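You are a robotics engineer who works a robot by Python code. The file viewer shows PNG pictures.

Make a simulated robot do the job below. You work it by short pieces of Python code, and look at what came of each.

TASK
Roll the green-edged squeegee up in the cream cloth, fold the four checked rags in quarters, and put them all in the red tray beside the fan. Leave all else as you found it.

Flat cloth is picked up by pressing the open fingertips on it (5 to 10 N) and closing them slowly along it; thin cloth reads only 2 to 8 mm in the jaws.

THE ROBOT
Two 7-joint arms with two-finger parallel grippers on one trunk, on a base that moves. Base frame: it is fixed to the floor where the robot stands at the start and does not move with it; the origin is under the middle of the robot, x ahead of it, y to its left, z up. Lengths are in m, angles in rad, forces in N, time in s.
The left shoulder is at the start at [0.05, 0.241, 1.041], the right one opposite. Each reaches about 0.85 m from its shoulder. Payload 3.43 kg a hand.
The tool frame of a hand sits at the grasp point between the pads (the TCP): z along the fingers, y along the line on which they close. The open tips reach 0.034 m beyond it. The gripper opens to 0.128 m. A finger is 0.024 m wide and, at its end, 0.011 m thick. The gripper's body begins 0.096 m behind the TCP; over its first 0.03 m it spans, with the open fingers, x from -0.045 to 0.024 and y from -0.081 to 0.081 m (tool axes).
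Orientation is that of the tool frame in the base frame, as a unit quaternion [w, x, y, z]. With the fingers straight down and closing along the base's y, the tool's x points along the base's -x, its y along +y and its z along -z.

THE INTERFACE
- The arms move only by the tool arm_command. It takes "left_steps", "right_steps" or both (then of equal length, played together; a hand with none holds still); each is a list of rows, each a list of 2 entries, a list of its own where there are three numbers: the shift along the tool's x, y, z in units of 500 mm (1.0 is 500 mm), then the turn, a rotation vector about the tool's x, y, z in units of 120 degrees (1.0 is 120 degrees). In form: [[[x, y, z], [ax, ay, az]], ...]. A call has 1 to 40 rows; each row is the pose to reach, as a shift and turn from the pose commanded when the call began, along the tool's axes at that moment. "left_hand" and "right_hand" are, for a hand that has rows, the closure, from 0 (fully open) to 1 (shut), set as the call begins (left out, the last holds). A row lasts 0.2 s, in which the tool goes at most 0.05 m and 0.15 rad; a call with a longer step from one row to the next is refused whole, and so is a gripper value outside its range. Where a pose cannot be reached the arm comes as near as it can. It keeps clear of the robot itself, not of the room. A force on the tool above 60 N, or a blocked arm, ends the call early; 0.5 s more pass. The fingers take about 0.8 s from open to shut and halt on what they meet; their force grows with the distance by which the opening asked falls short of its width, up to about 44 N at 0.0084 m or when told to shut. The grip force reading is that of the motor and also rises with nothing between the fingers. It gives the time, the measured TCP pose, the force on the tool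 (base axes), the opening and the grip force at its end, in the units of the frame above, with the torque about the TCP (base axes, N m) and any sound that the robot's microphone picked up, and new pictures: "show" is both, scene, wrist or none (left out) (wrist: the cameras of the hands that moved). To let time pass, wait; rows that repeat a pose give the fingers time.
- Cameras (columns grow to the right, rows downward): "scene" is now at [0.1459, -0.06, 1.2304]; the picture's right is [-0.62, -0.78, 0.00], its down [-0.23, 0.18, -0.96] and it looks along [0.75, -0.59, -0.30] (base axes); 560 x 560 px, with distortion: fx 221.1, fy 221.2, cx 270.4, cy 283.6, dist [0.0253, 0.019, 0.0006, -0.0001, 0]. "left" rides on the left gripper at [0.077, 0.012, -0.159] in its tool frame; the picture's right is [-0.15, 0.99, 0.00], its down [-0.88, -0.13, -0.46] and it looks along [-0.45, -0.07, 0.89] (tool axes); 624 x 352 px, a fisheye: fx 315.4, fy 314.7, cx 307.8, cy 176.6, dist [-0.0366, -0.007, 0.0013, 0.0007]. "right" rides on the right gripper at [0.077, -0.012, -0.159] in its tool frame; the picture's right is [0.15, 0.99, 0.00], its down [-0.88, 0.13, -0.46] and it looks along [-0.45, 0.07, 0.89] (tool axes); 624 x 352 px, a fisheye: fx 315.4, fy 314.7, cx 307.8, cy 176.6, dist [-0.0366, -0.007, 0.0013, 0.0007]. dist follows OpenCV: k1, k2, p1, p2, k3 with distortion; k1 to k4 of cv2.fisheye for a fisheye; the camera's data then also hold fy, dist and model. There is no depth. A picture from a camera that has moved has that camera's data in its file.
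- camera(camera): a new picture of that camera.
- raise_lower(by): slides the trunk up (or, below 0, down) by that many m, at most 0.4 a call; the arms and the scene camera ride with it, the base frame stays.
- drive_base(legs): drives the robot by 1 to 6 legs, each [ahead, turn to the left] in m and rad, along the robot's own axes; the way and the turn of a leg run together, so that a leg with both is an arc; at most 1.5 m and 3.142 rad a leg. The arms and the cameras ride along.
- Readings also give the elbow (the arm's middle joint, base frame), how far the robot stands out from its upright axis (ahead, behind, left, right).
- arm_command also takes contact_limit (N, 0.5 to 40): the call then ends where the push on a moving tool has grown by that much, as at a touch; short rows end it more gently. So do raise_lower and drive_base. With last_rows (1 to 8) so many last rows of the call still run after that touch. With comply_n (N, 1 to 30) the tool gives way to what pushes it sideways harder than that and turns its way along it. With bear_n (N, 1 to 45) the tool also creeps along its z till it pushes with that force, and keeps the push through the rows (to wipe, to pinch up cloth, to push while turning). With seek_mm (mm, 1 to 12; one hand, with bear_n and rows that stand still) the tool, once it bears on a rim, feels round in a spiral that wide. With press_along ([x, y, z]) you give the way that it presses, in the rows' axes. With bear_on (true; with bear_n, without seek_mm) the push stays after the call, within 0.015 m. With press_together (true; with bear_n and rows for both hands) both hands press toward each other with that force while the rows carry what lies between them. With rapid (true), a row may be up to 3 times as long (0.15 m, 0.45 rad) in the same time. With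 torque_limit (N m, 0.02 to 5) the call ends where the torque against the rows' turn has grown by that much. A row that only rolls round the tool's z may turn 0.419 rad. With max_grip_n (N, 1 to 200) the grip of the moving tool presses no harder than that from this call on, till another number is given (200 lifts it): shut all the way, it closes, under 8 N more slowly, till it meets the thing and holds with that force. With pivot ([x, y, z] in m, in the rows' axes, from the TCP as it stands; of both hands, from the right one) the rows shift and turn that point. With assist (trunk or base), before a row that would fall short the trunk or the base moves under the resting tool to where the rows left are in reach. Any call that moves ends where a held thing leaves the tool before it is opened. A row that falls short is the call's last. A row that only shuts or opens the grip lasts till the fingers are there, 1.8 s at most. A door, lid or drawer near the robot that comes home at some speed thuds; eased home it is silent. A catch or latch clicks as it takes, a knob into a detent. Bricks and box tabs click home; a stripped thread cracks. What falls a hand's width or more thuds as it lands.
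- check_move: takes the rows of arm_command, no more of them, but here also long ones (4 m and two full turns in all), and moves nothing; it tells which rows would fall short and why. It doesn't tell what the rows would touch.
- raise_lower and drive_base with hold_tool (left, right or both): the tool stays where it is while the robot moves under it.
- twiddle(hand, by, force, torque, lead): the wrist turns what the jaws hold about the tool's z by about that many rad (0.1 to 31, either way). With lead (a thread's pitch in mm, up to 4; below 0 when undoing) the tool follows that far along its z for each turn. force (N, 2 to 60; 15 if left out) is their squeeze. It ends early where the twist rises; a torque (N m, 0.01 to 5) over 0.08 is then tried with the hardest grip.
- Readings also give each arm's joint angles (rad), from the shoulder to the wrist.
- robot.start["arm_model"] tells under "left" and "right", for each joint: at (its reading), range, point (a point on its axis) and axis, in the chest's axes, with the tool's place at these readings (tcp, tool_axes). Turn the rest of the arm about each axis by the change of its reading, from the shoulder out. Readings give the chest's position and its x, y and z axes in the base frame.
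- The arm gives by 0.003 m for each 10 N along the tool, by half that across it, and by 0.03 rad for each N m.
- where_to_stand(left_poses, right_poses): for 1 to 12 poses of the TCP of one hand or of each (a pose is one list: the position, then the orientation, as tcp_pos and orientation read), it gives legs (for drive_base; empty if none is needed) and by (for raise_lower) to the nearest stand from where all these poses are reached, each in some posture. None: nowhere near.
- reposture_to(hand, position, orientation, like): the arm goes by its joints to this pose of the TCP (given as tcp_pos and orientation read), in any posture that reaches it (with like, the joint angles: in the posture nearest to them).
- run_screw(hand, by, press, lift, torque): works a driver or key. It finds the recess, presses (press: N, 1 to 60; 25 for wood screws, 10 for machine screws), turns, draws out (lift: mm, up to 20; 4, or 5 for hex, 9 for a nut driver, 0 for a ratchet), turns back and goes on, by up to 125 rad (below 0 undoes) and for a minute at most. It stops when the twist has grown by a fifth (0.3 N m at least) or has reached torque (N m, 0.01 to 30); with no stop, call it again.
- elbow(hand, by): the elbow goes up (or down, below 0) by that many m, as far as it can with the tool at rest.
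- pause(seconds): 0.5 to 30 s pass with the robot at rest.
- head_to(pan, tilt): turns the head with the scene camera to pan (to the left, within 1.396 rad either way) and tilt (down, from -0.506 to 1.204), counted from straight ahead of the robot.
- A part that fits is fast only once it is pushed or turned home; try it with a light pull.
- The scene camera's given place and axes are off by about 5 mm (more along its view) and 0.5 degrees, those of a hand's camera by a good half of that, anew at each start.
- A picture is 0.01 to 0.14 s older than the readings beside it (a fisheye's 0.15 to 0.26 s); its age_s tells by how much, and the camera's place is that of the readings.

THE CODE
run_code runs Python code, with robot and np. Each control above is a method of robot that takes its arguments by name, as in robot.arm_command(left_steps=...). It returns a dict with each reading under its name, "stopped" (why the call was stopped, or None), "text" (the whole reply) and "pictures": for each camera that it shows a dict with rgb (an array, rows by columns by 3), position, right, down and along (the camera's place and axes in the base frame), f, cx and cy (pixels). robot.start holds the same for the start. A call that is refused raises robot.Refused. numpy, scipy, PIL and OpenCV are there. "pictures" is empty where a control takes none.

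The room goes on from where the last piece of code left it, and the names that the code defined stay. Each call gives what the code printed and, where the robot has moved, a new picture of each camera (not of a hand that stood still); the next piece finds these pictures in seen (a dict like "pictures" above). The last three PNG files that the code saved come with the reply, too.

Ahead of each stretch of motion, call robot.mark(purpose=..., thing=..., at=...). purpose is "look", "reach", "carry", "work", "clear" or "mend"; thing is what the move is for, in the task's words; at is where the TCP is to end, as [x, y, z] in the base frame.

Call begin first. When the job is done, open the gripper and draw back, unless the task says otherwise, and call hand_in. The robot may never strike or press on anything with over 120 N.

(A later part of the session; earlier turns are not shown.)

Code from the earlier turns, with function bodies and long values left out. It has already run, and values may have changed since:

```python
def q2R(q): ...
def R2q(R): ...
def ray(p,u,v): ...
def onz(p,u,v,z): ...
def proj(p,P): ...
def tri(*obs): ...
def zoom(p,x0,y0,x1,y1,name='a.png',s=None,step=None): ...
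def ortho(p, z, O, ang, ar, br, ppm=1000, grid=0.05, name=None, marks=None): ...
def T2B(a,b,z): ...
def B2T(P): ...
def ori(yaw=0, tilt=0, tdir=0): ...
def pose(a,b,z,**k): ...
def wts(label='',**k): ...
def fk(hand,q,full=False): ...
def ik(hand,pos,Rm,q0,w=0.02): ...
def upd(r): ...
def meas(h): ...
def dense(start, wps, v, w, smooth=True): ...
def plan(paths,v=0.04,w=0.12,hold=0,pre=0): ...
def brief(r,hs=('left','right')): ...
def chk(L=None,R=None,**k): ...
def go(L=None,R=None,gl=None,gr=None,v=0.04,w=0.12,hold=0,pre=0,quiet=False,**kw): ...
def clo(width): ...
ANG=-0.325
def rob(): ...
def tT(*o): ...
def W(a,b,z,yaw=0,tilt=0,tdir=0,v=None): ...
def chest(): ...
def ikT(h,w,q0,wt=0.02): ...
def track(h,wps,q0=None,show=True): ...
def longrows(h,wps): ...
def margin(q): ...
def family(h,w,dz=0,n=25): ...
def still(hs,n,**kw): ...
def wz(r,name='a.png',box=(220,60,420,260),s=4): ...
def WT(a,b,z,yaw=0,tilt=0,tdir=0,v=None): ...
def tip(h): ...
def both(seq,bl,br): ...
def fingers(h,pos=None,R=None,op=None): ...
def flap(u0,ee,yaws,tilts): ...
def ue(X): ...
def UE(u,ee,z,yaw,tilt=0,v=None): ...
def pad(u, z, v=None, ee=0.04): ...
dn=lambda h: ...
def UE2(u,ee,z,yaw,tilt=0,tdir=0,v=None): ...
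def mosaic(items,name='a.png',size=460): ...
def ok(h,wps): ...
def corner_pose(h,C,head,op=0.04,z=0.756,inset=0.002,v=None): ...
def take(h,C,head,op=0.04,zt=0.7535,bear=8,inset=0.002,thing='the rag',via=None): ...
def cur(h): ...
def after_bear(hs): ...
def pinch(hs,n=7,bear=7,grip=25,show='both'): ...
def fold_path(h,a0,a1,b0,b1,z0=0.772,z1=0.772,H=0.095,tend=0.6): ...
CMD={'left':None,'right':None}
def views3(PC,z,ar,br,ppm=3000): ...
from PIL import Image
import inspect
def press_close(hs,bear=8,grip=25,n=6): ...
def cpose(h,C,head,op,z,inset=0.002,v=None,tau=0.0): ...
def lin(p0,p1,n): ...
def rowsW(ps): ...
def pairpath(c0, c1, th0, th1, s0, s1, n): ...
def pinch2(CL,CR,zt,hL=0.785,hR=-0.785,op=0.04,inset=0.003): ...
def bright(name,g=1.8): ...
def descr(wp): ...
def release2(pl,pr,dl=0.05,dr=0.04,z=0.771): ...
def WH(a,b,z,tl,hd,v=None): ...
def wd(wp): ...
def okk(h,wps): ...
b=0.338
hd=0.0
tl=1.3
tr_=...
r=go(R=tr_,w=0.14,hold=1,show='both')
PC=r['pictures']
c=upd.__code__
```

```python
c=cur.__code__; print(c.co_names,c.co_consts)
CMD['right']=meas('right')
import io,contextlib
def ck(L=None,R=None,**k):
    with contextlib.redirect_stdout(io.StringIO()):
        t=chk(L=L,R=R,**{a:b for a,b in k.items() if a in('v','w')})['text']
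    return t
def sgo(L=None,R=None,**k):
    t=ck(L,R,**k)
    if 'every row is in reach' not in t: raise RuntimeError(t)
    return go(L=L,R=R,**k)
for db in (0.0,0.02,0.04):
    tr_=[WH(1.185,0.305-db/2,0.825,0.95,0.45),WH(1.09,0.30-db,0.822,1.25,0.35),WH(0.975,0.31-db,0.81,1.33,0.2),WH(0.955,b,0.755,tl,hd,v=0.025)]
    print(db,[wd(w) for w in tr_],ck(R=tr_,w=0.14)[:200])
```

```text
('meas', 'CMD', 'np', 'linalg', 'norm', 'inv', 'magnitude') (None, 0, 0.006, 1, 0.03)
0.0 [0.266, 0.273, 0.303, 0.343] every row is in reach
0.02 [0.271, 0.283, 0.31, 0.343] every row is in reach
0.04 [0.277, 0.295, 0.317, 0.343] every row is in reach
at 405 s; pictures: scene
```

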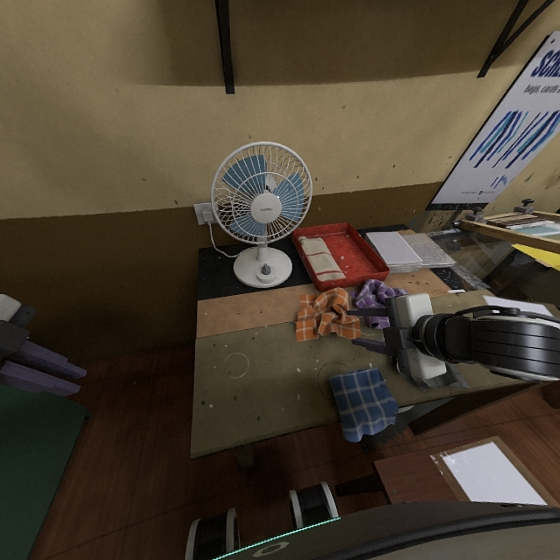

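```python
tr_=[WH(1.185,0.30,0.825,0.95,0.45),WH(1.09,0.29,0.824,1.25,0.35),WH(0.975,0.30,0.812,1.33,0.2),WH(0.955,b,0.755,tl,hd,v=0.025)]
r=sgo(R=tr_,w=0.14,hold=1,show='both')
PC=r['pictures']; print(tip('right'))
Image.fromarray(PC['right']['rgb']).resize((1248,704),Image.BICUBIC).save('a.png')
zoom(PC['scene'],300,340,460,500,'b.png',s=6,step=20)
```

```text
t=408.7
  right T=[0.9221 0.3381 0.7642] F=[-2.6 -1.3  1.1] open=0.0557 gf=0.1 q=[-0.1   1.01 -1.92  2.08 -1.59 -1.79  0.52]
  > right joints allow a turn about the tool's z of: [2.269, -2.094]
  > stops so far: 1
[0.9549 0.3381 0.7552]
at 409 s; pictures: scene, right, a.png, b.png
```

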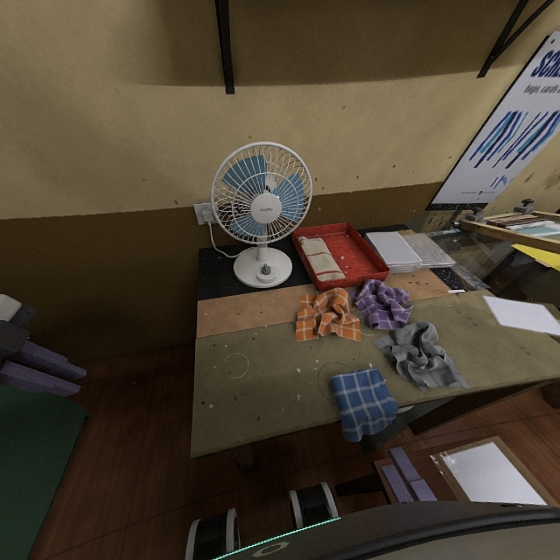

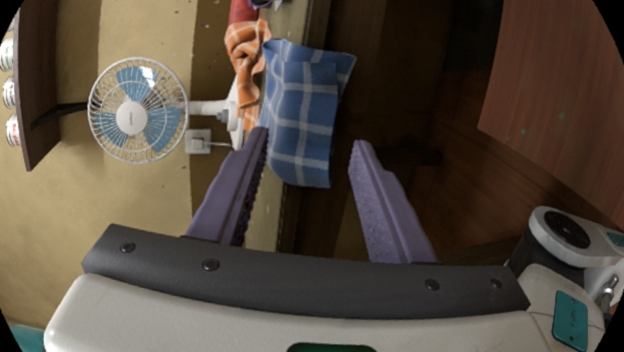

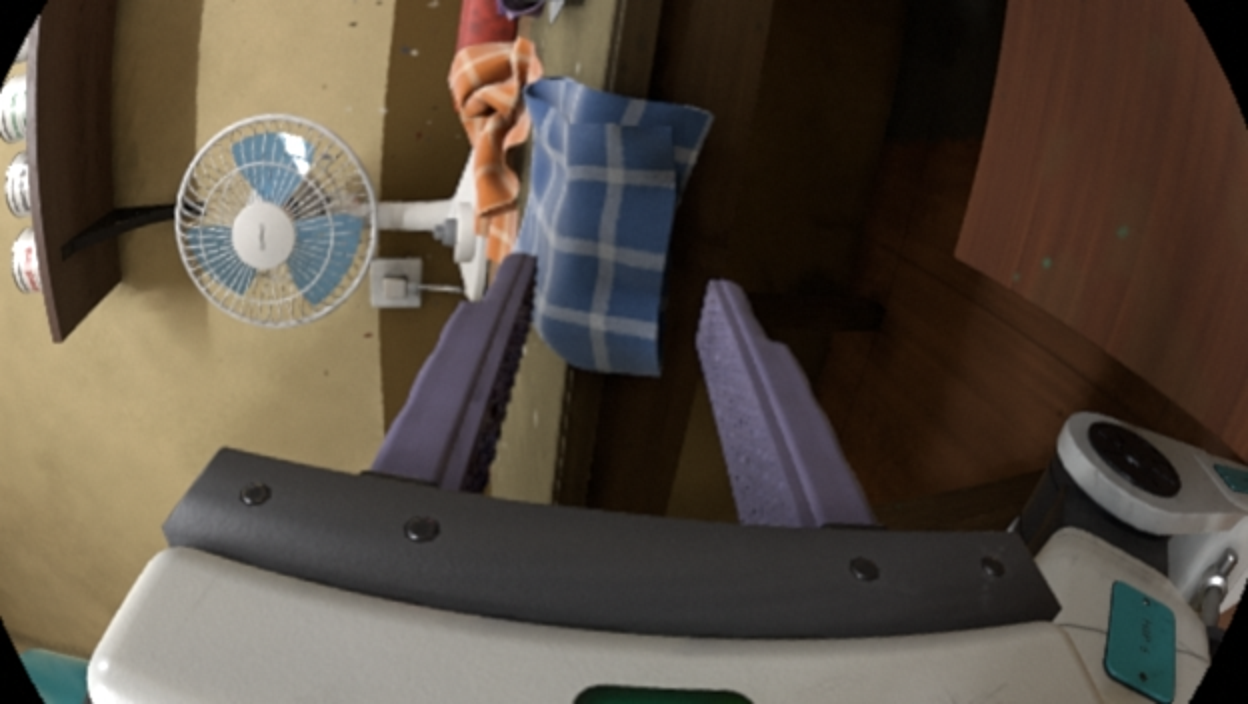

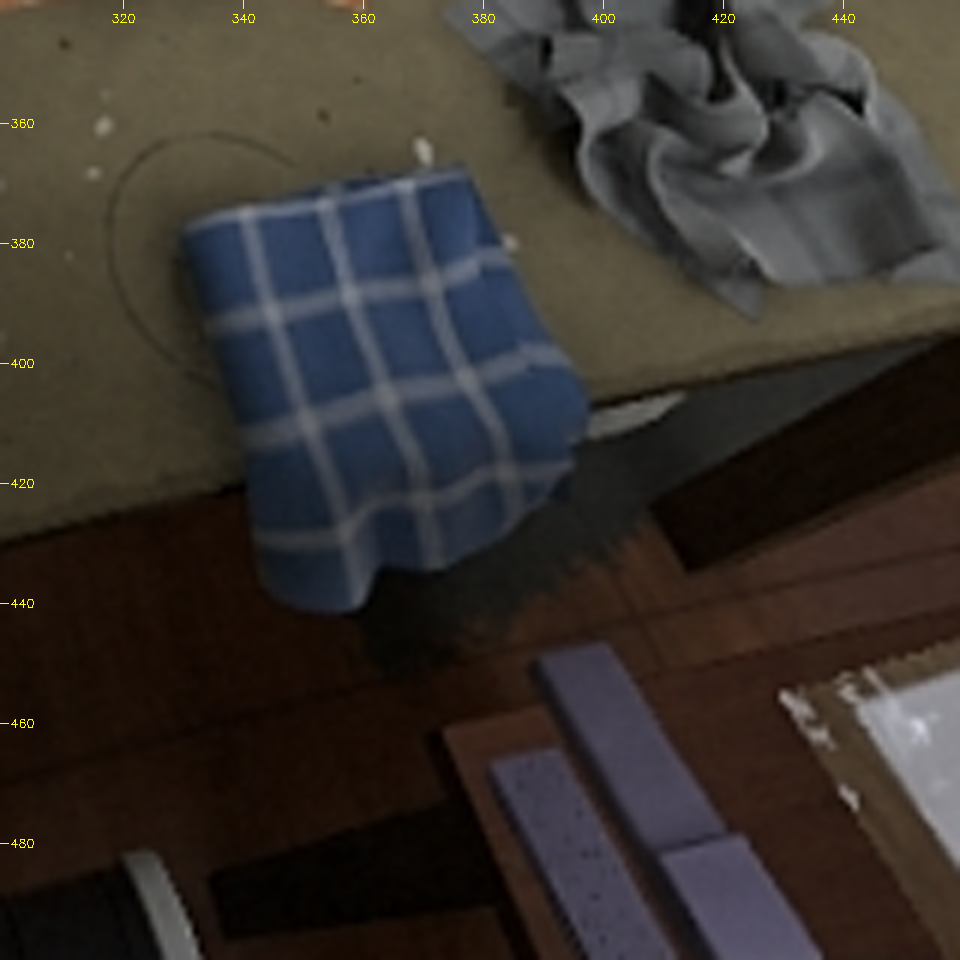

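```python
R_,S_=PC['right'],PC['scene']
zoom(R_,250,20,380,210,'a.png',s=5,step=10); bright('a.png',1.4)
for n,o in dict(mid=((331,130),(372,434)),s1=((337,89),(386.5,427)),s3=((329,163),(358.5,440)),x_mid=((303,126),(370.5,422)),x_r=((307,87.5),(385,418)),x_l=((298,160),(358,428)),corner=((355,57),(394,423))).items(): print(n,tT((R_,*o[0]),(S_,*o[1])))
def ona(p,u,v,a):
    o=B2T(np.array(p['position'])); q=B2T(np.array(p['position'])+ray(p,u,v)); d=q-o
    return o+d*(a-o[0])/d[0]
print(B2T(np.array(R_['position'])))
for u,v in ((277,250),(281,250),(293,250),(305,30),(309,30),(330,20)): print((u,v),np.round(ona(R_,u,v,1.026),4))
```

```text
mid (array([0.9894, 0.3374, 0.726 ]), [0.0022, 0.0022])
s1 (array([0.994 , 0.303 , 0.7265]), [0.0001, 0.0001])
s3 (array([0.9867, 0.3671, 0.7225]), [0.0043, 0.0043])
x_mid (array([1.0057, 0.3391, 0.7451]), [0.0003, 0.0003])
x_r (array([1.0065, 0.3065, 0.7465]), [0.0002, 0.0002])
x_l (array([1.0013, 0.369 , 0.7459]), [0.0016, 0.0016])
corner (array([0.9993, 0.2765, 0.7139]), [0.0, 0.0])
[0.7723 0.2603 0.8172]
(277, 250) [1.026  0.4875 0.7486]
(281, 250) [1.026  0.4878 0.7441]
(293, 250) [1.026  0.4888 0.7304]
(305, 30) [1.026  0.2614 0.7495]
(309, 30) [1.026  0.261  0.7462]
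(330, 20) [1.026  0.2496 0.7298]
at 409 s; pictures: a.png
```

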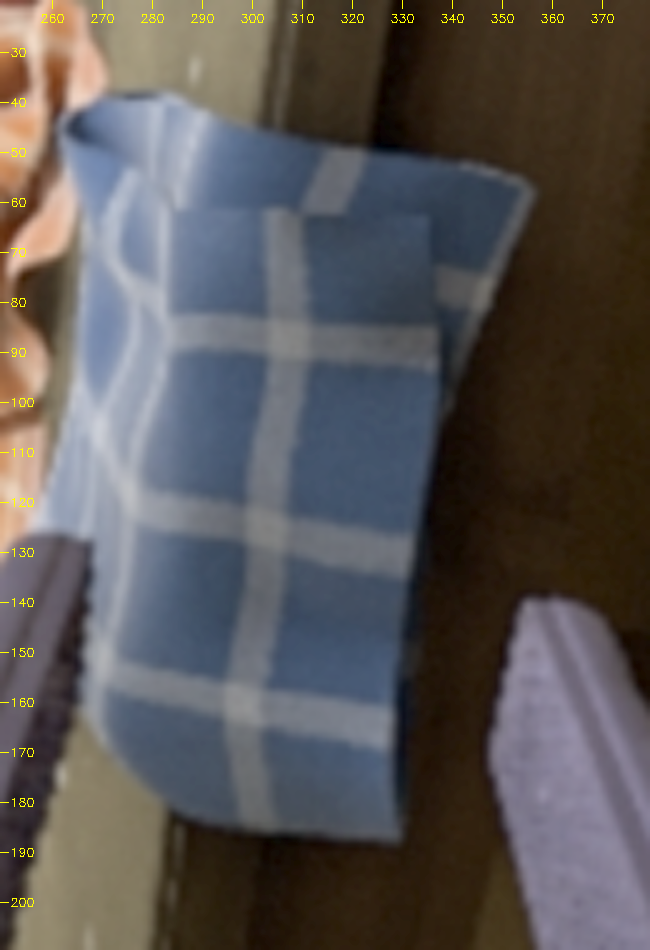

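```python
def LP(a,z,w,th,b,v=None):
    return WH(a+w/2*np.cos(th),b,z+w/2*np.sin(th),th,0.0,v=v)
th=1.42; b=0.336
r=sgo(R=[LP(0.975,0.706,0.076,th,b,v=0.02),LP(1.02,0.705,0.076,th,b,v=0.018),LP(1.018,0.713,0.076,th,b,v=0.008),LP(1.004,0.730,0.076,th,b,v=0.008)],gr=clo(0.076),quiet=True)
r=go(R=[LP(1.002,0.731,0.076,th,b,v=0.001)],gr=clo(0.032),hold=1,show='both')
PC=r['pictures']; print(tip('right'))
zoom(PC['right'],220,0,420,240,'a.png',s=4.5,step=20); bright('a.png',1.3)
zoom(PC['scene'],300,340,460,500,'b.png',s=6,step=20)
```

```text
t=412.4
  right T=[0.9744 0.3361 0.774 ] F=[-3.2 -0.4 -1.2] open=0.0319 gf=0.0 q=[-0.08  1.03 -1.78  2.07 -1.61 -1.71  0.54]
  > right joints allow a turn about the tool's z of: [2.269, -2.094]
  > stops so far: 1
[1.008  0.3362 0.7689]
at 412 s; pictures: scene, right, a.png, b.png
```

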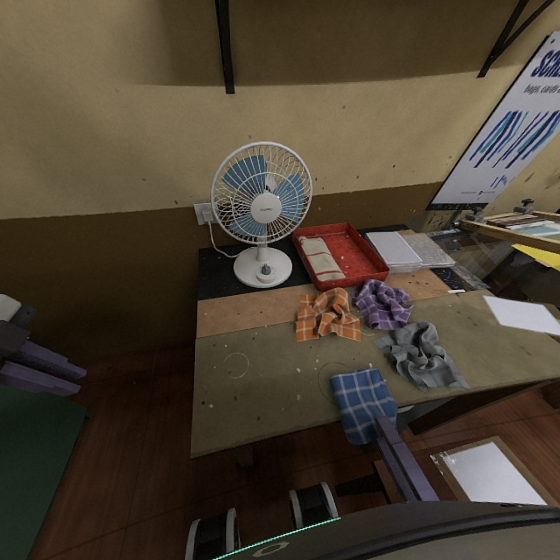

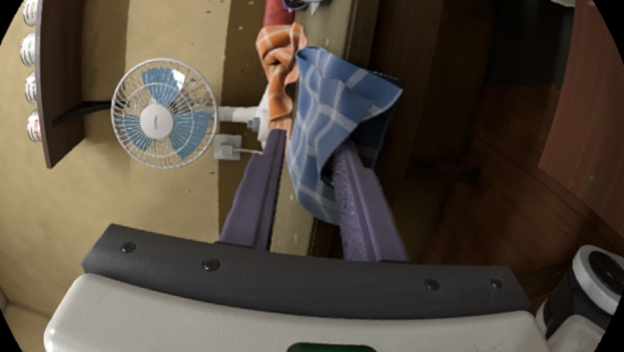

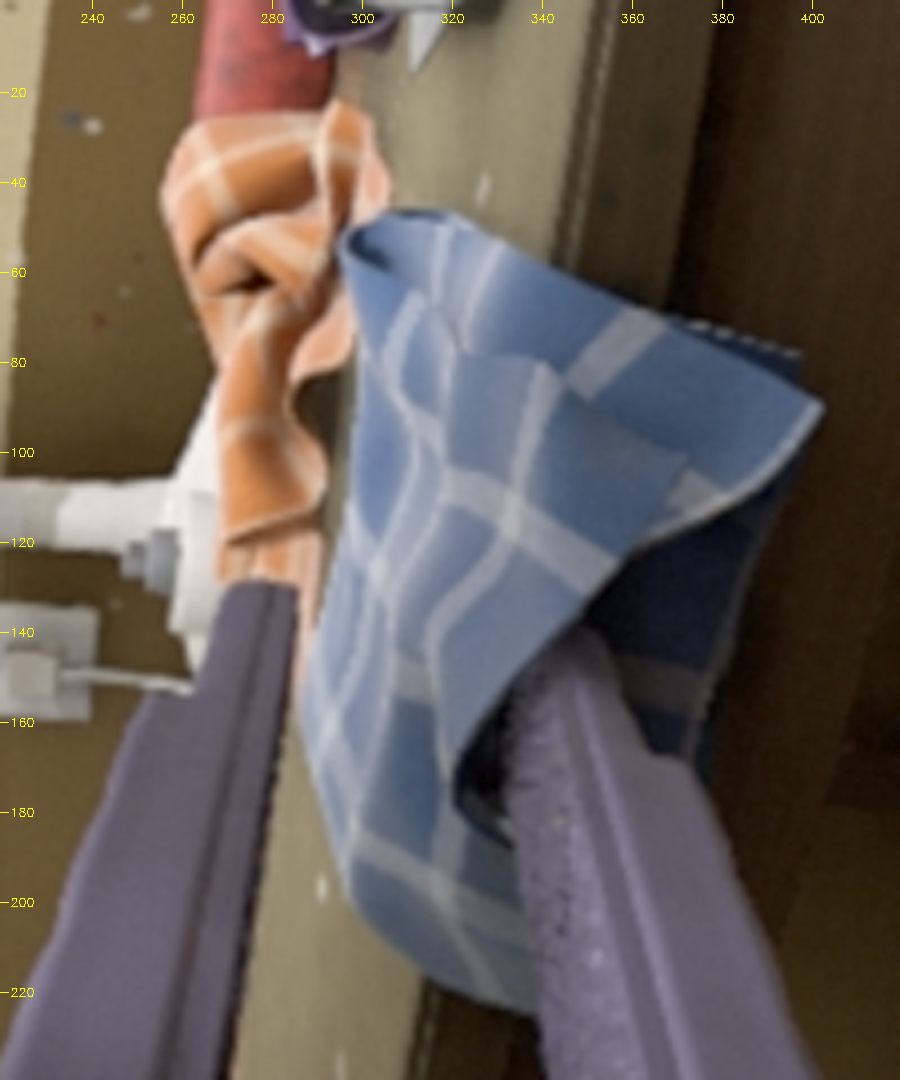

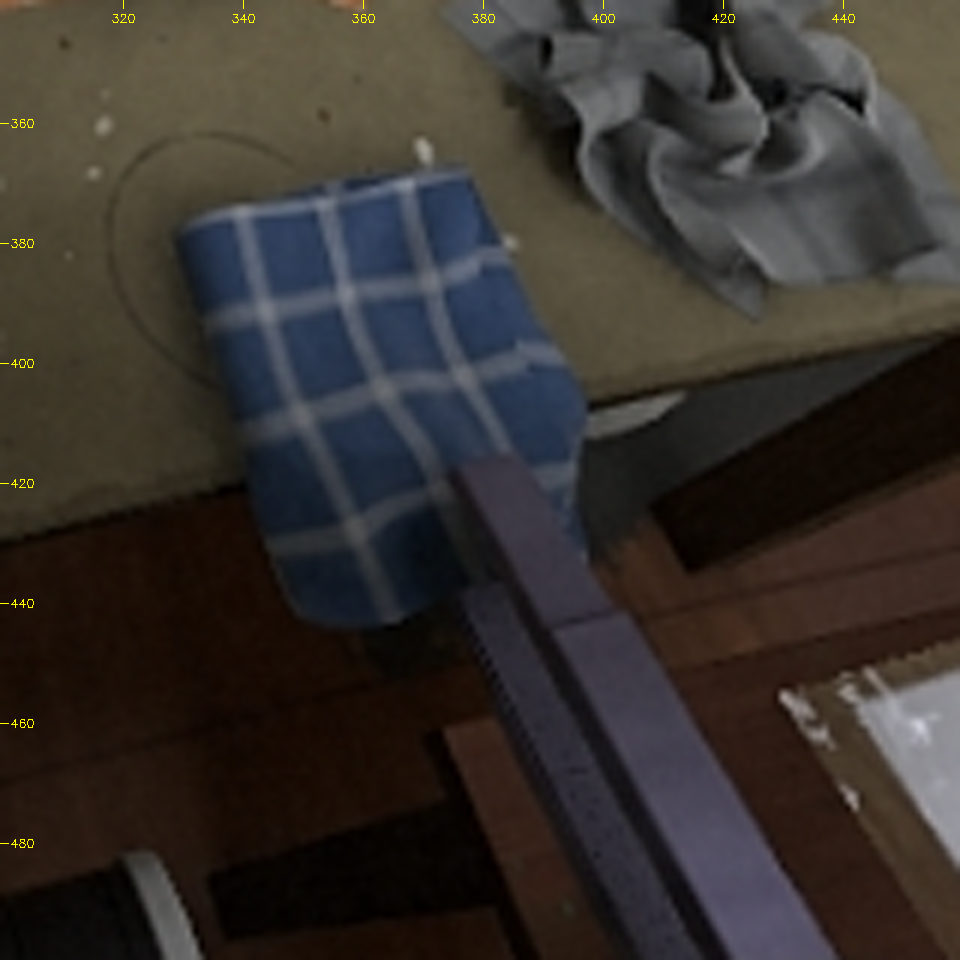

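```python
R2=PC['right']
print(B2T(np.array(R2['position'])))
for a in (1.0,1.01,1.02): print(a,np.round(ona(R2,376,165,a),4),np.round(ona(R2,397,78,a),4))
im=R2['rgb'].astype(float)/255
Image.fromarray((np.clip(im*3,0,1)**0.7*255).astype(np.uint8)).resize((1248,704),Image.BICUBIC).save('a.png')
im=R_['rgb'].astype(float)/255
Image.fromarray((np.clip(im*3,0,1)**0.7*255).astype(np.uint8)).resize((1248,704),Image.BICUBIC).save('b.png')
```

```text
[0.8194 0.2583 0.8088]
1.0 [1.     0.3402 0.722 ] [1.     0.2791 0.7215]
1.01 [1.01   0.3448 0.7172] [1.01   0.2803 0.7167]
1.02 [1.02   0.3493 0.7124] [1.02   0.2814 0.7118]
at 412 s; pictures: a.png, b.png
```

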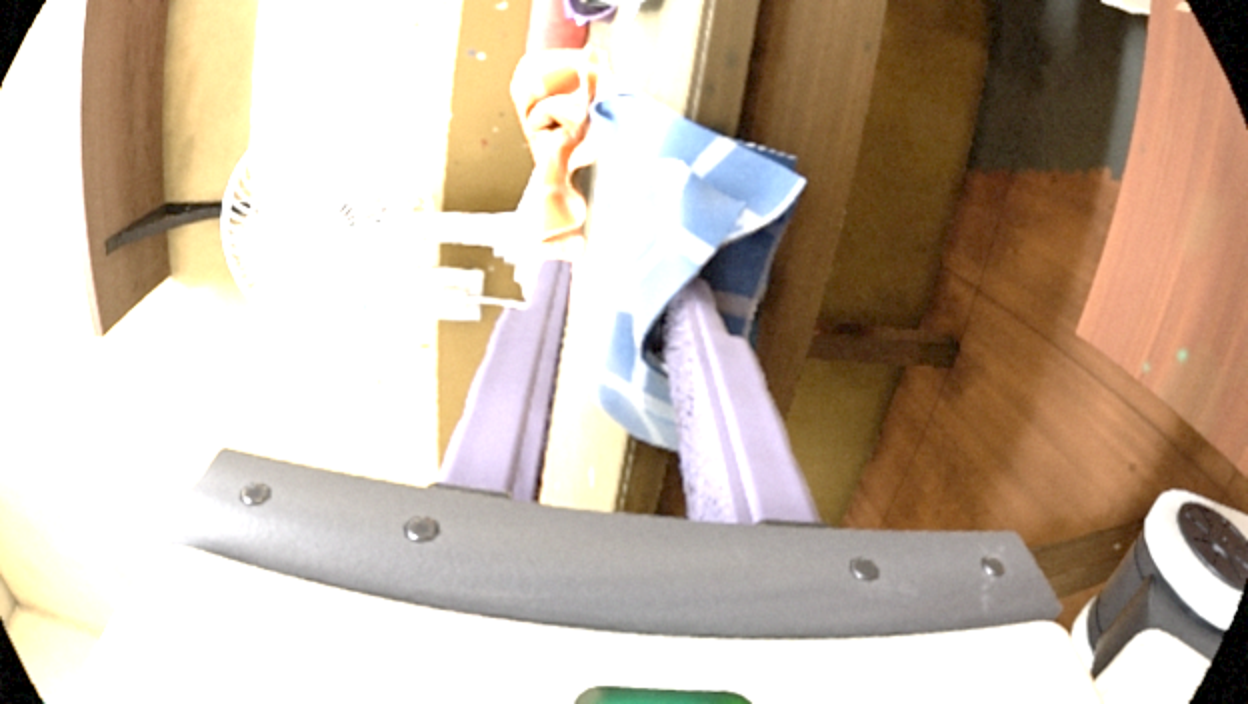

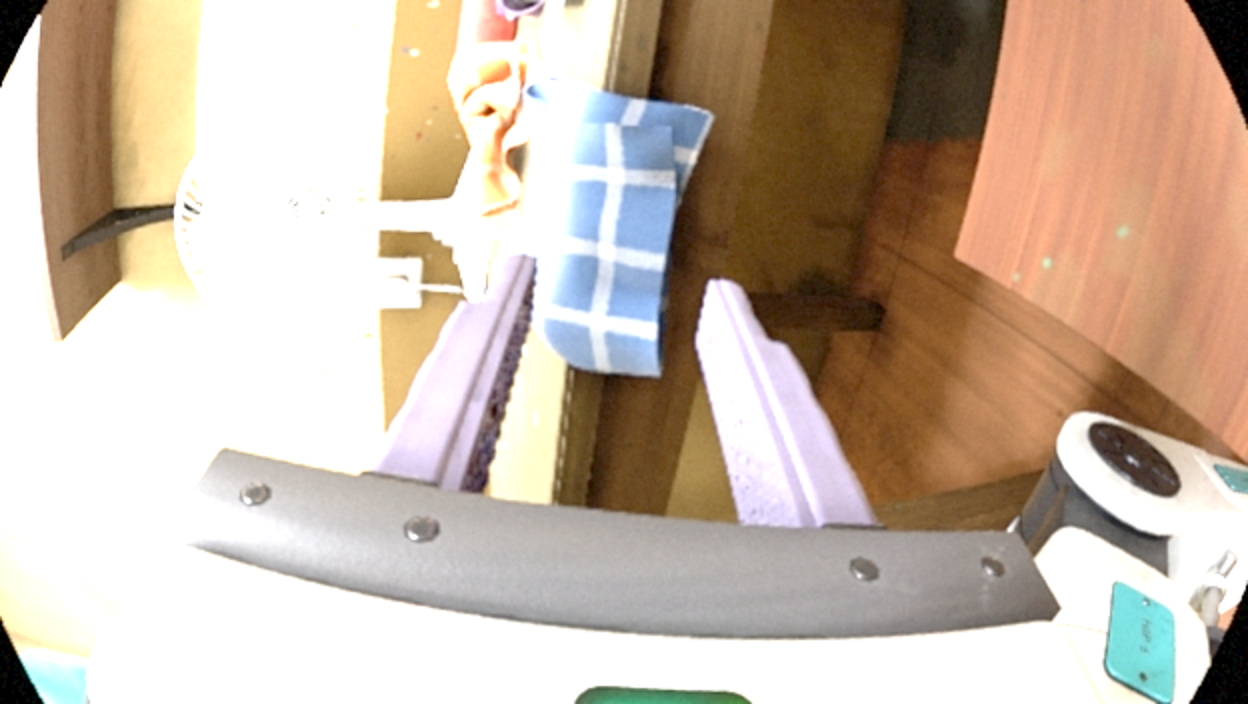

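```python
def az(p,u,v):
    o=B2T(np.array(p['position'])); d=B2T(np.array(p['position'])+ray(p,u,v))-o
    return o[[0,2]],d[[0,2]]/np.linalg.norm(d[[0,2]])
def x2(l1,l2):
    s=np.linalg.solve(np.c_[l1[1],-l2[1]],l2[0]-l1[0]); return l1[0]+s[0]*l1[1]
print('apron low',x2(az(R_,381,50),az(R2,436,50)),x2(az(R_,341,215),az(R2,405,175)))
print('top low',x2(az(R_,328,30),az(R2,374.5,30)))
print('mat',x2(az(R_,306.5,30),az(R2,348,30)))
```

```text
apron low [1.0837 0.6461] [1.0094 0.6914]
top low [1.1205 0.6977]
mat [1.3268 0.6666]
at 412 s; pictures: none, as the robot has not moved
```

```python
robot.mark(purpose='mend',thing='the blue checked rag',at=list(map(float,T2B(0.985,b,0.775))))
r=sgo(R=[LP(0.996,0.712,0.08,th,b,v=0.012),LP(1.0,0.703,0.08,th,b,v=0.01),LP(1.036,0.703,0.08,th,b,v=0.012),LP(1.032,0.714,0.08,th,b,v=0.007),LP(1.019,0.726,0.08,th,b,v=0.007),LP(1.014,0.734,0.08,th,b,v=0.007)],gr=clo(0.08),hold=1,show='wrist')
zoom(r['pictures']['right'],220,0,420,240,'a.png',s=4.5,step=20); bright('a.png',1.3)
print(tip('right'))
```

```text
t=415.2
  right T=[0.9863 0.3362 0.7785] F=[-1.6 -1.8 -1.3] open=0.0796 gf=0.0 q=[-0.04  1.04 -1.78  2.1  -1.58 -1.69  0.52]
  > right joints allow a turn about the tool's z of: [2.269, -2.094]
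  > stops so far: 1
[1.0199 0.3363 0.7734]
at 415 s; pictures: scene, right, a.png
```

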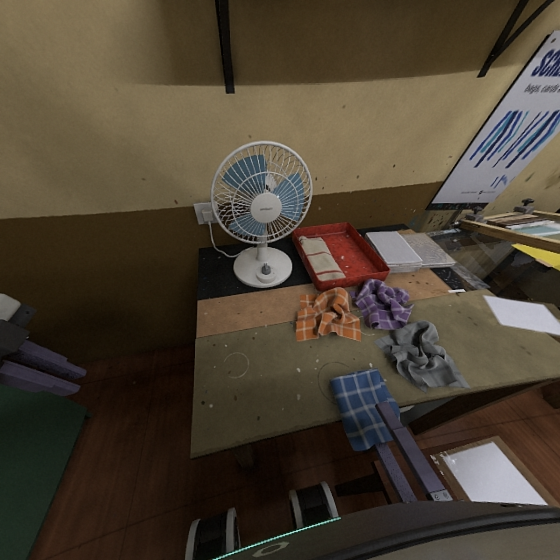

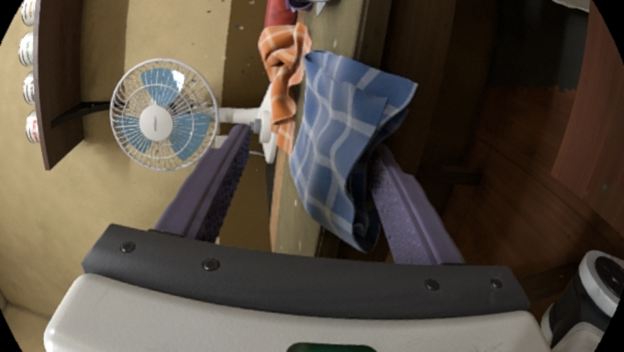

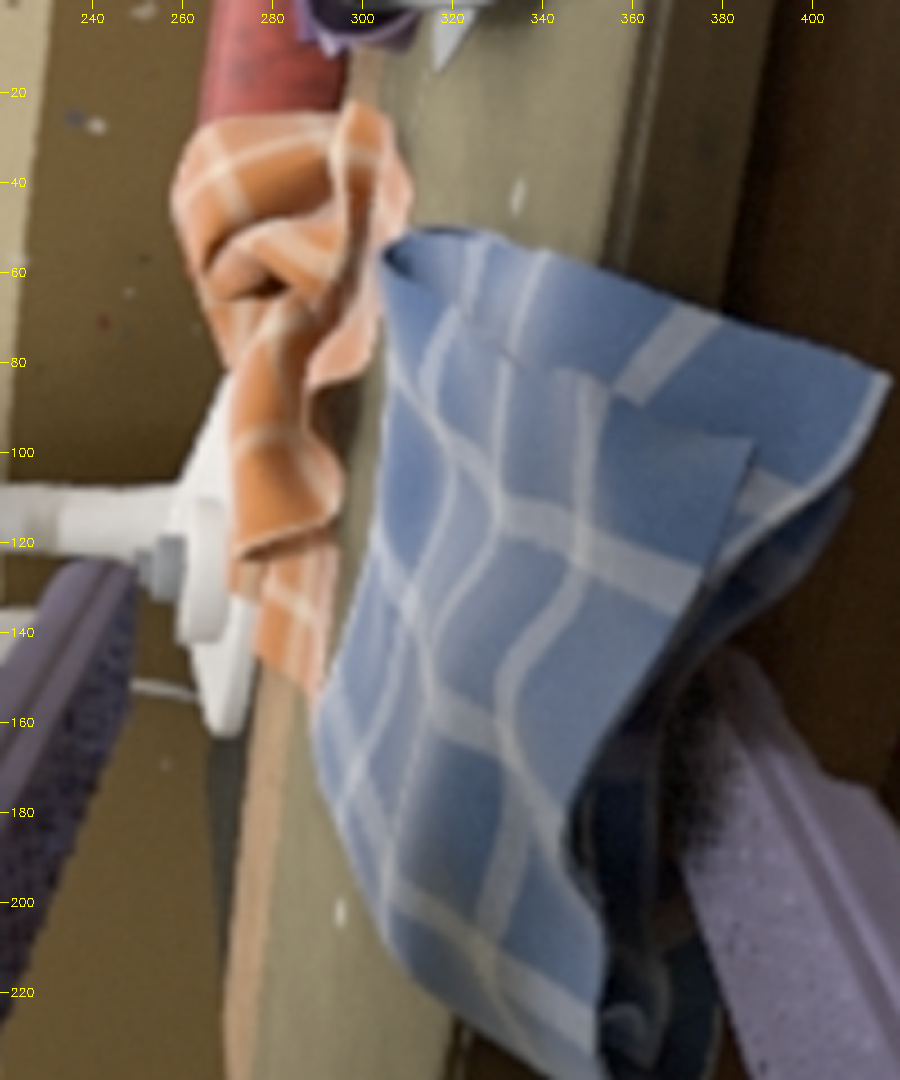

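```python
PC=r['pictures']
im=PC['right']['rgb'][70:270,320:440].astype(float)/255
Image.fromarray((np.clip(im*3.2,0,1)**0.75*255).astype(np.uint8)).resize((120*6,200*6),Image.BICUBIC).save('a.png')
```

```text
at 415 s; pictures: a.png
```

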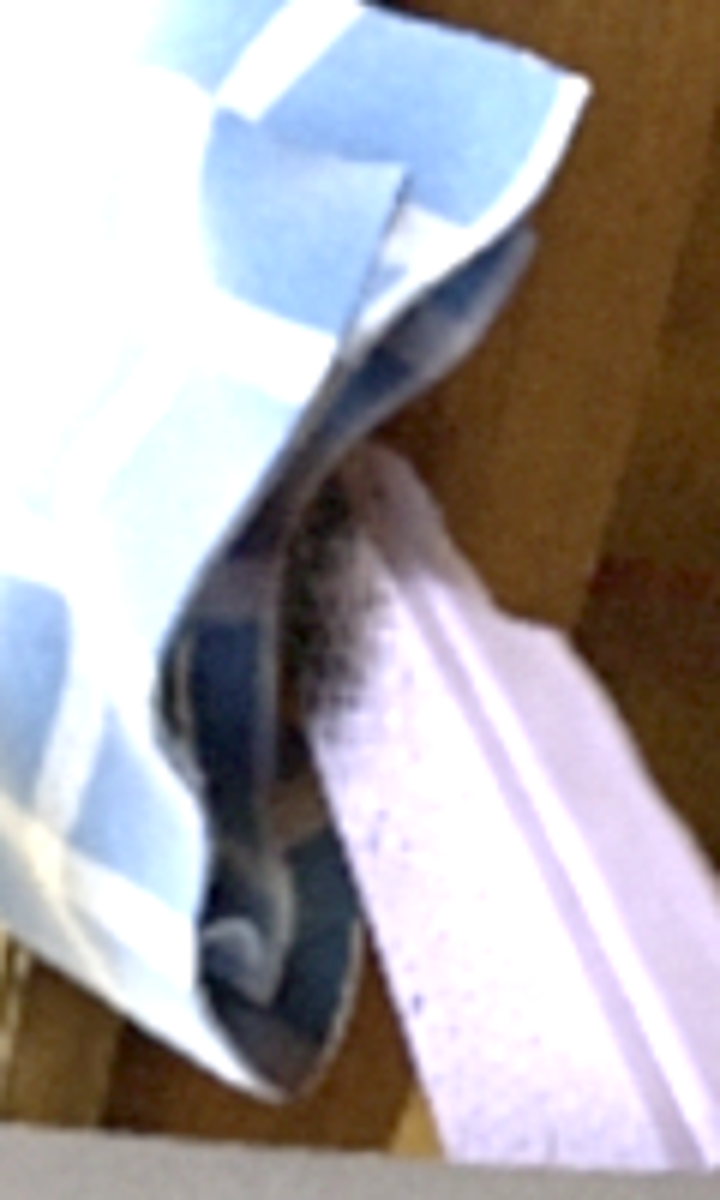

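```python
r=go(R=[LP(1.010,0.731,0.08,th,b,v=0.002)],gr=clo(0.03),hold=1,show='wrist')
im=r['pictures']['right']['rgb'][50:270,260:420].astype(float)/255
Image.fromarray((np.clip(im*2.2,0,1)**0.75*255).astype(np.uint8)).resize((160*5,220*5),Image.BICUBIC).save('a.png')
```

```text
t=416.3
  right T=[0.9822 0.3359 0.7754] F=[-3.7 -1.9  0.1] open=0.0304 gf=0.1 q=[-0.05  1.04 -1.78  2.09 -1.59 -1.7   0.53]
  > right joints allow a turn about the tool's z of: [2.269, -2.094]
  > stops so far: 1
at 417 s; pictures: scene, right, a.png
```

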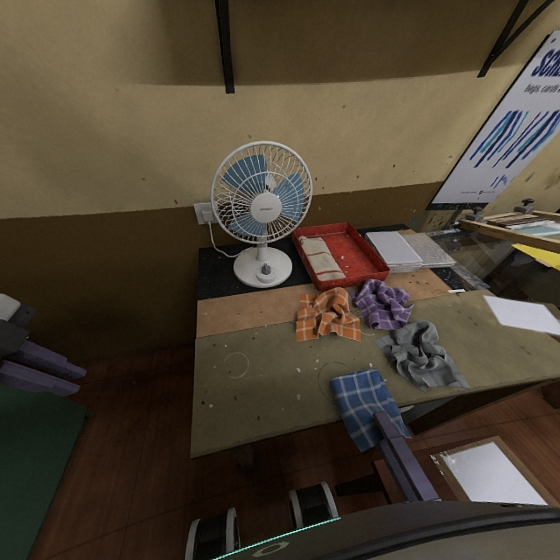

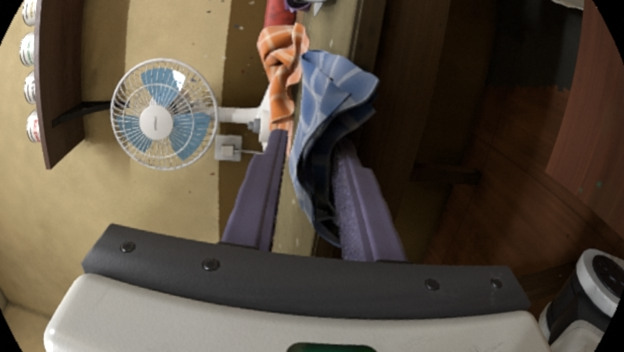

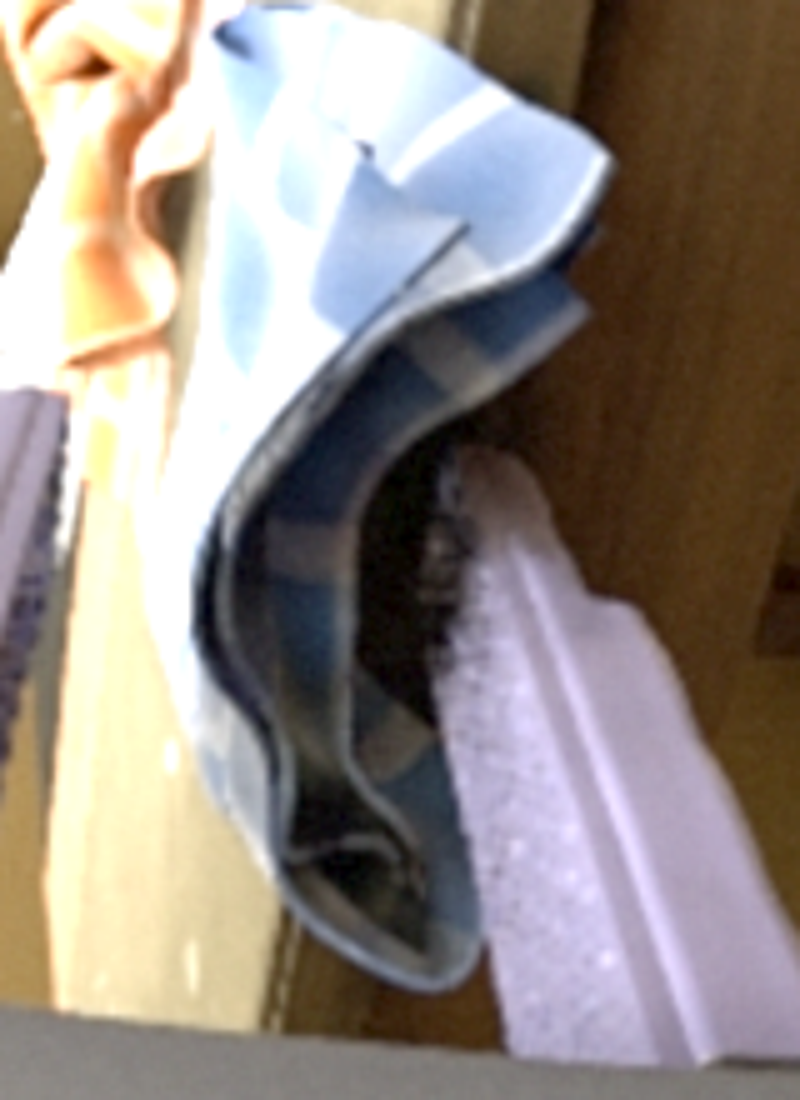

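```python
t=tip('right')
r=go(R=[WH(t[0]+0.002,b,0.763,th,0,v=0.003)],gr=1.0,max_grip_n=22,hold=3,show='wrist')
im=r['pictures']['right']['rgb'][50:270,260:420].astype(float)/255
Image.fromarray((np.clip(im*2.0,0,1)**0.75*255).astype(np.uint8)).resize((160*5,220*5),Image.BICUBIC).save('a.png')
ca=[WH(1.02,b-0.005,0.80,1.4,0.05,v=0.02),WH(1.05,0.30,0.86,1.42,0.25),WH(1.15,0.25,0.885,1.38,0.3),WH(1.30,0.19,0.895,1.22,0.12),WH(1.50,0.16,0.885,1.1,0.0)]
print([wd(w) for w in ca],ck(R=ca+[WH(1.575,0.16,0.86,1.05,0),WH(1.565,0.16,0.81,0.88,0),WH(1.54,0.16,0.775,0.75,0)]))
```

```text
t=418.0
  right T=[0.9845 0.3359 0.7686] F=[-3.5  0.6  1.4] open=0.0048 gf=23.5 q=[-0.05  1.03 -1.77  2.06 -1.58 -1.7   0.54]
  > right joints allow a turn about the tool's z of: [2.269, -2.094]
  > stops so far: 1
[0.308, 0.27, 0.28, 0.329, 0.491] every row is in reach
at 418 s; pictures: scene, right, a.png
```

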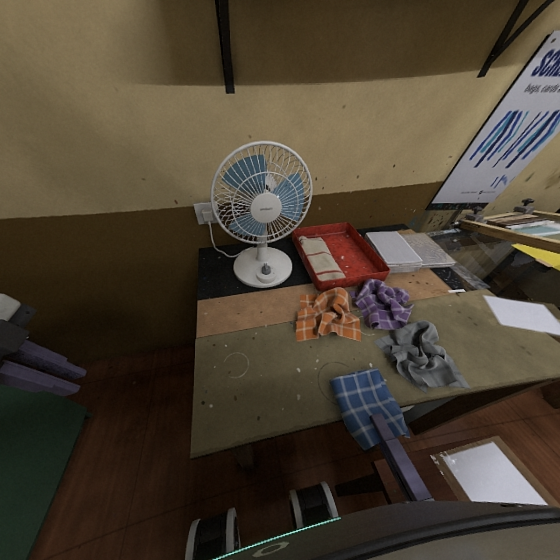

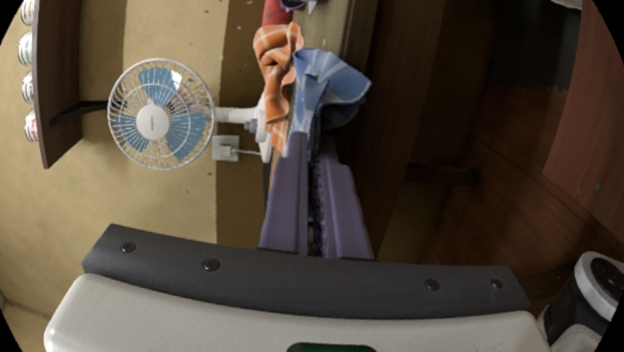

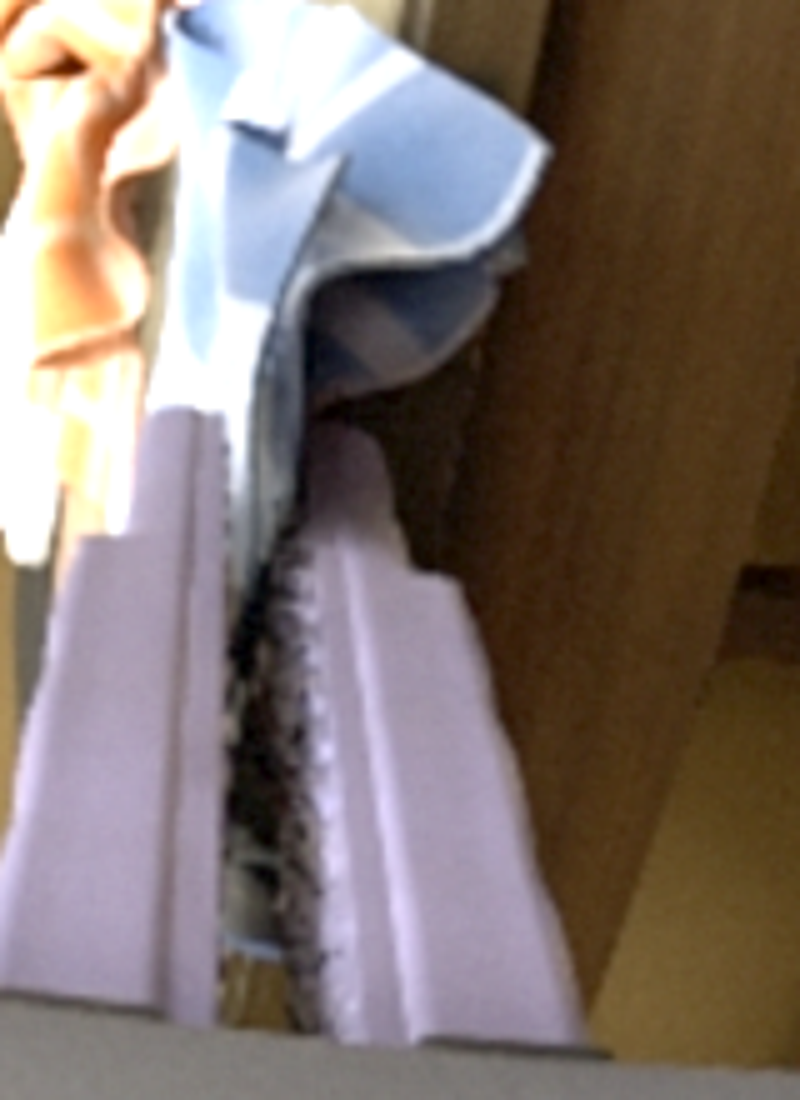

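```python
ca=[WH(1.025,b-0.005,0.80,1.42,0.05,v=0.02),WH(1.06,0.31,0.85,1.45,0.22,v=0.03),WH(1.11,0.29,0.885,1.45,0.32,v=0.03)]
ca2=[WH(1.20,0.24,0.905,1.38,0.3),WH(1.33,0.19,0.91,1.22,0.12),WH(1.52,0.16,0.89,1.1,0.0)]
print([wd(w) for w in ca+ca2],ck(R=ca+ca2))
robot.mark(purpose='carry',thing='the blue checked rag',at=list(map(float,T2B(1.515,0.16,0.80))))
r=sgo(R=ca,hold=2,show='both')
PC=r['pictures']
zoom(PC['right'],220,0,480,260,'a.png',s=4,step=20); bright('a.png',1.3)
zoom(PC['scene'],330,290,490,450,'b.png',s=6,step=20); bright('b.png',1.3)
```

```text
[0.312, 0.279, 0.268, 0.29, 0.344, 0.507] every row is in reach
t=420.3
  right T=[1.0786 0.2793 0.8897] F=[-4.3 -0.4 -1. ] open=0.0048 gf=23.9 q=[ 0.18  1.7  -1.62  2.37 -1.68 -1.17  0.93]
  > right joints allow a turn about the tool's z of: [1.92, -3.84]
  > stops so far: 1
at 421 s; pictures: scene, right, a.png, b.png
```

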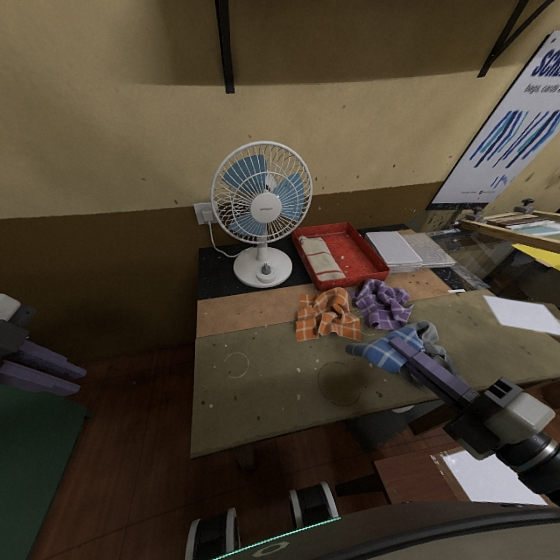

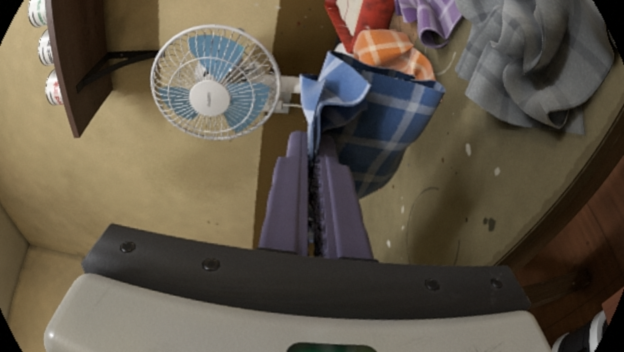

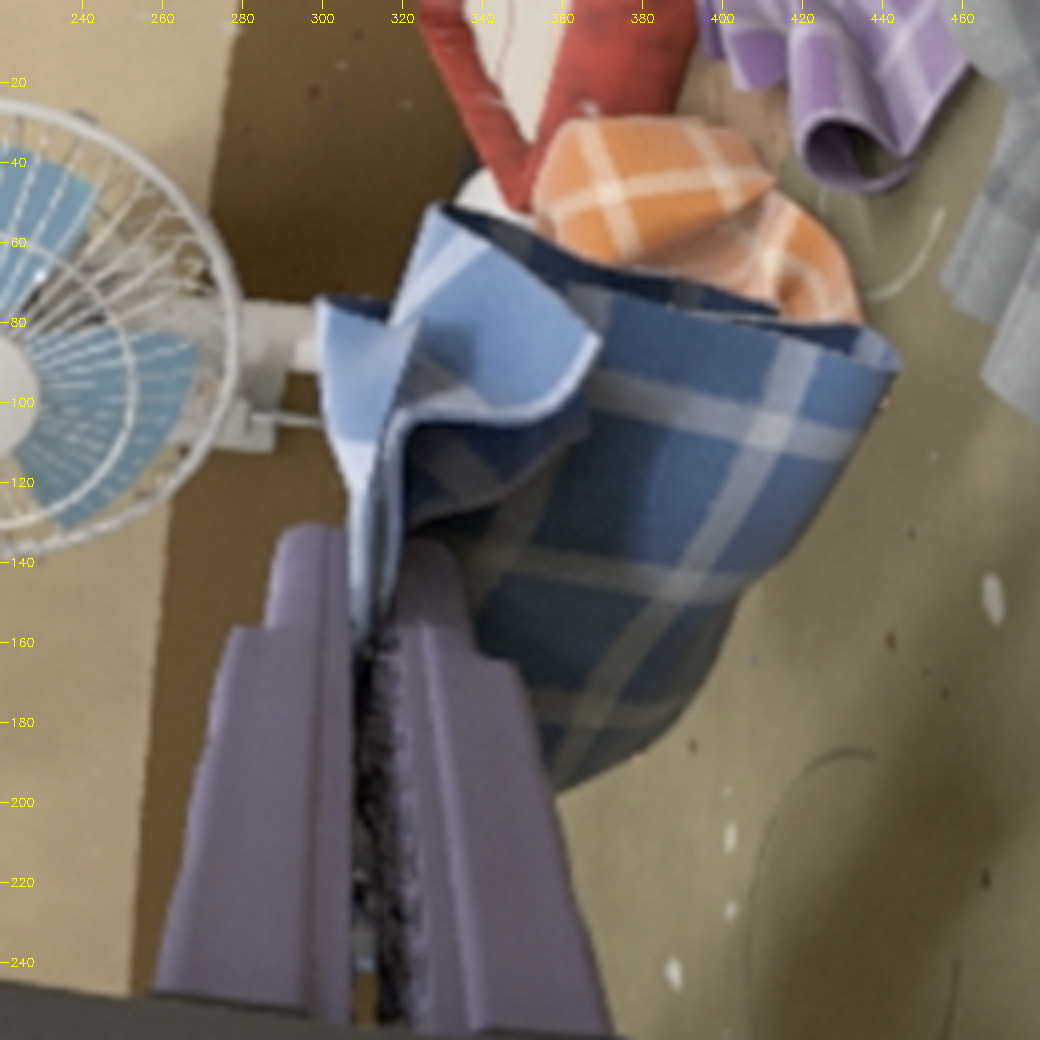

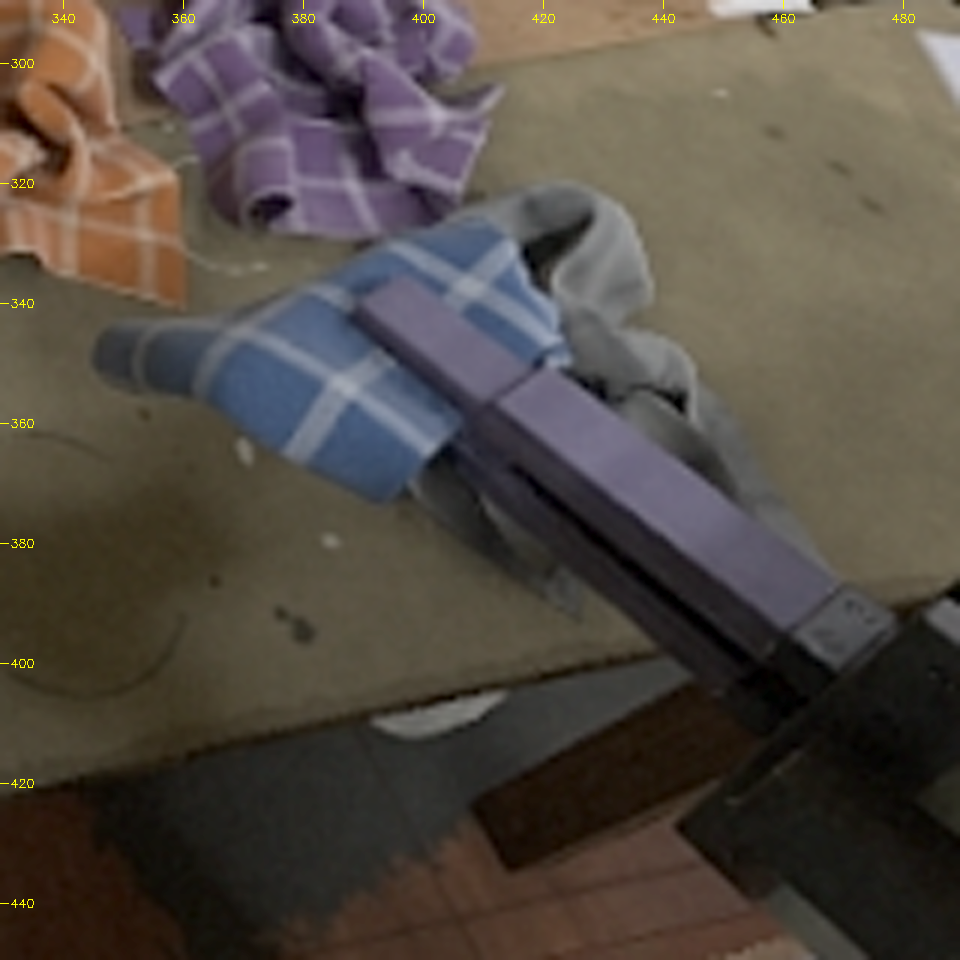

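```python
ca2=[WH(1.20,0.24,0.905,1.38,0.3),WH(1.33,0.19,0.915,1.25,0.12),WH(1.52,0.162,0.905,1.15,0.0),WH(1.595,0.16,0.875,1.15,0.0,v=0.025)]
lay=[WH(1.608,0.16,0.853,1.13,0,v=0.015),WH(1.58,0.16,0.836,1.03,0,v=0.015),WH(1.556,0.16,0.807,0.9,0,v=0.015),WH(1.545,0.16,0.779,0.78,0,v=0.015)]
print([wd(w) for w in ca2+lay],ck(R=ca2+lay))
r=sgo(R=ca2,hold=2,show='both')
PC=r['pictures']
zoom(PC['right'],220,0,480,260,'a.png',s=4,step=20); bright('a.png',1.3)
zoom(PC['scene'],290,180,410,300,'b.png',s=8,step=20); bright('b.png',1.3)
```

```text
[0.29, 0.343, 0.501, 0.577, 0.596, 0.58, 0.576, 0.587] every row is in reach
t=425.1
  right T=[1.5646 0.16   0.8893] F=[-2.8 -1.4  0.3] open=0.0048 gf=23.6 q=[ 1.3   0.72 -1.65  0.8   0.99 -0.12 -0.93]
  > right joints allow a turn about the tool's z of: [6.283, -4.887]
  > stops so far: 1
at 426 s; pictures: scene, right, a.png, b.png
```

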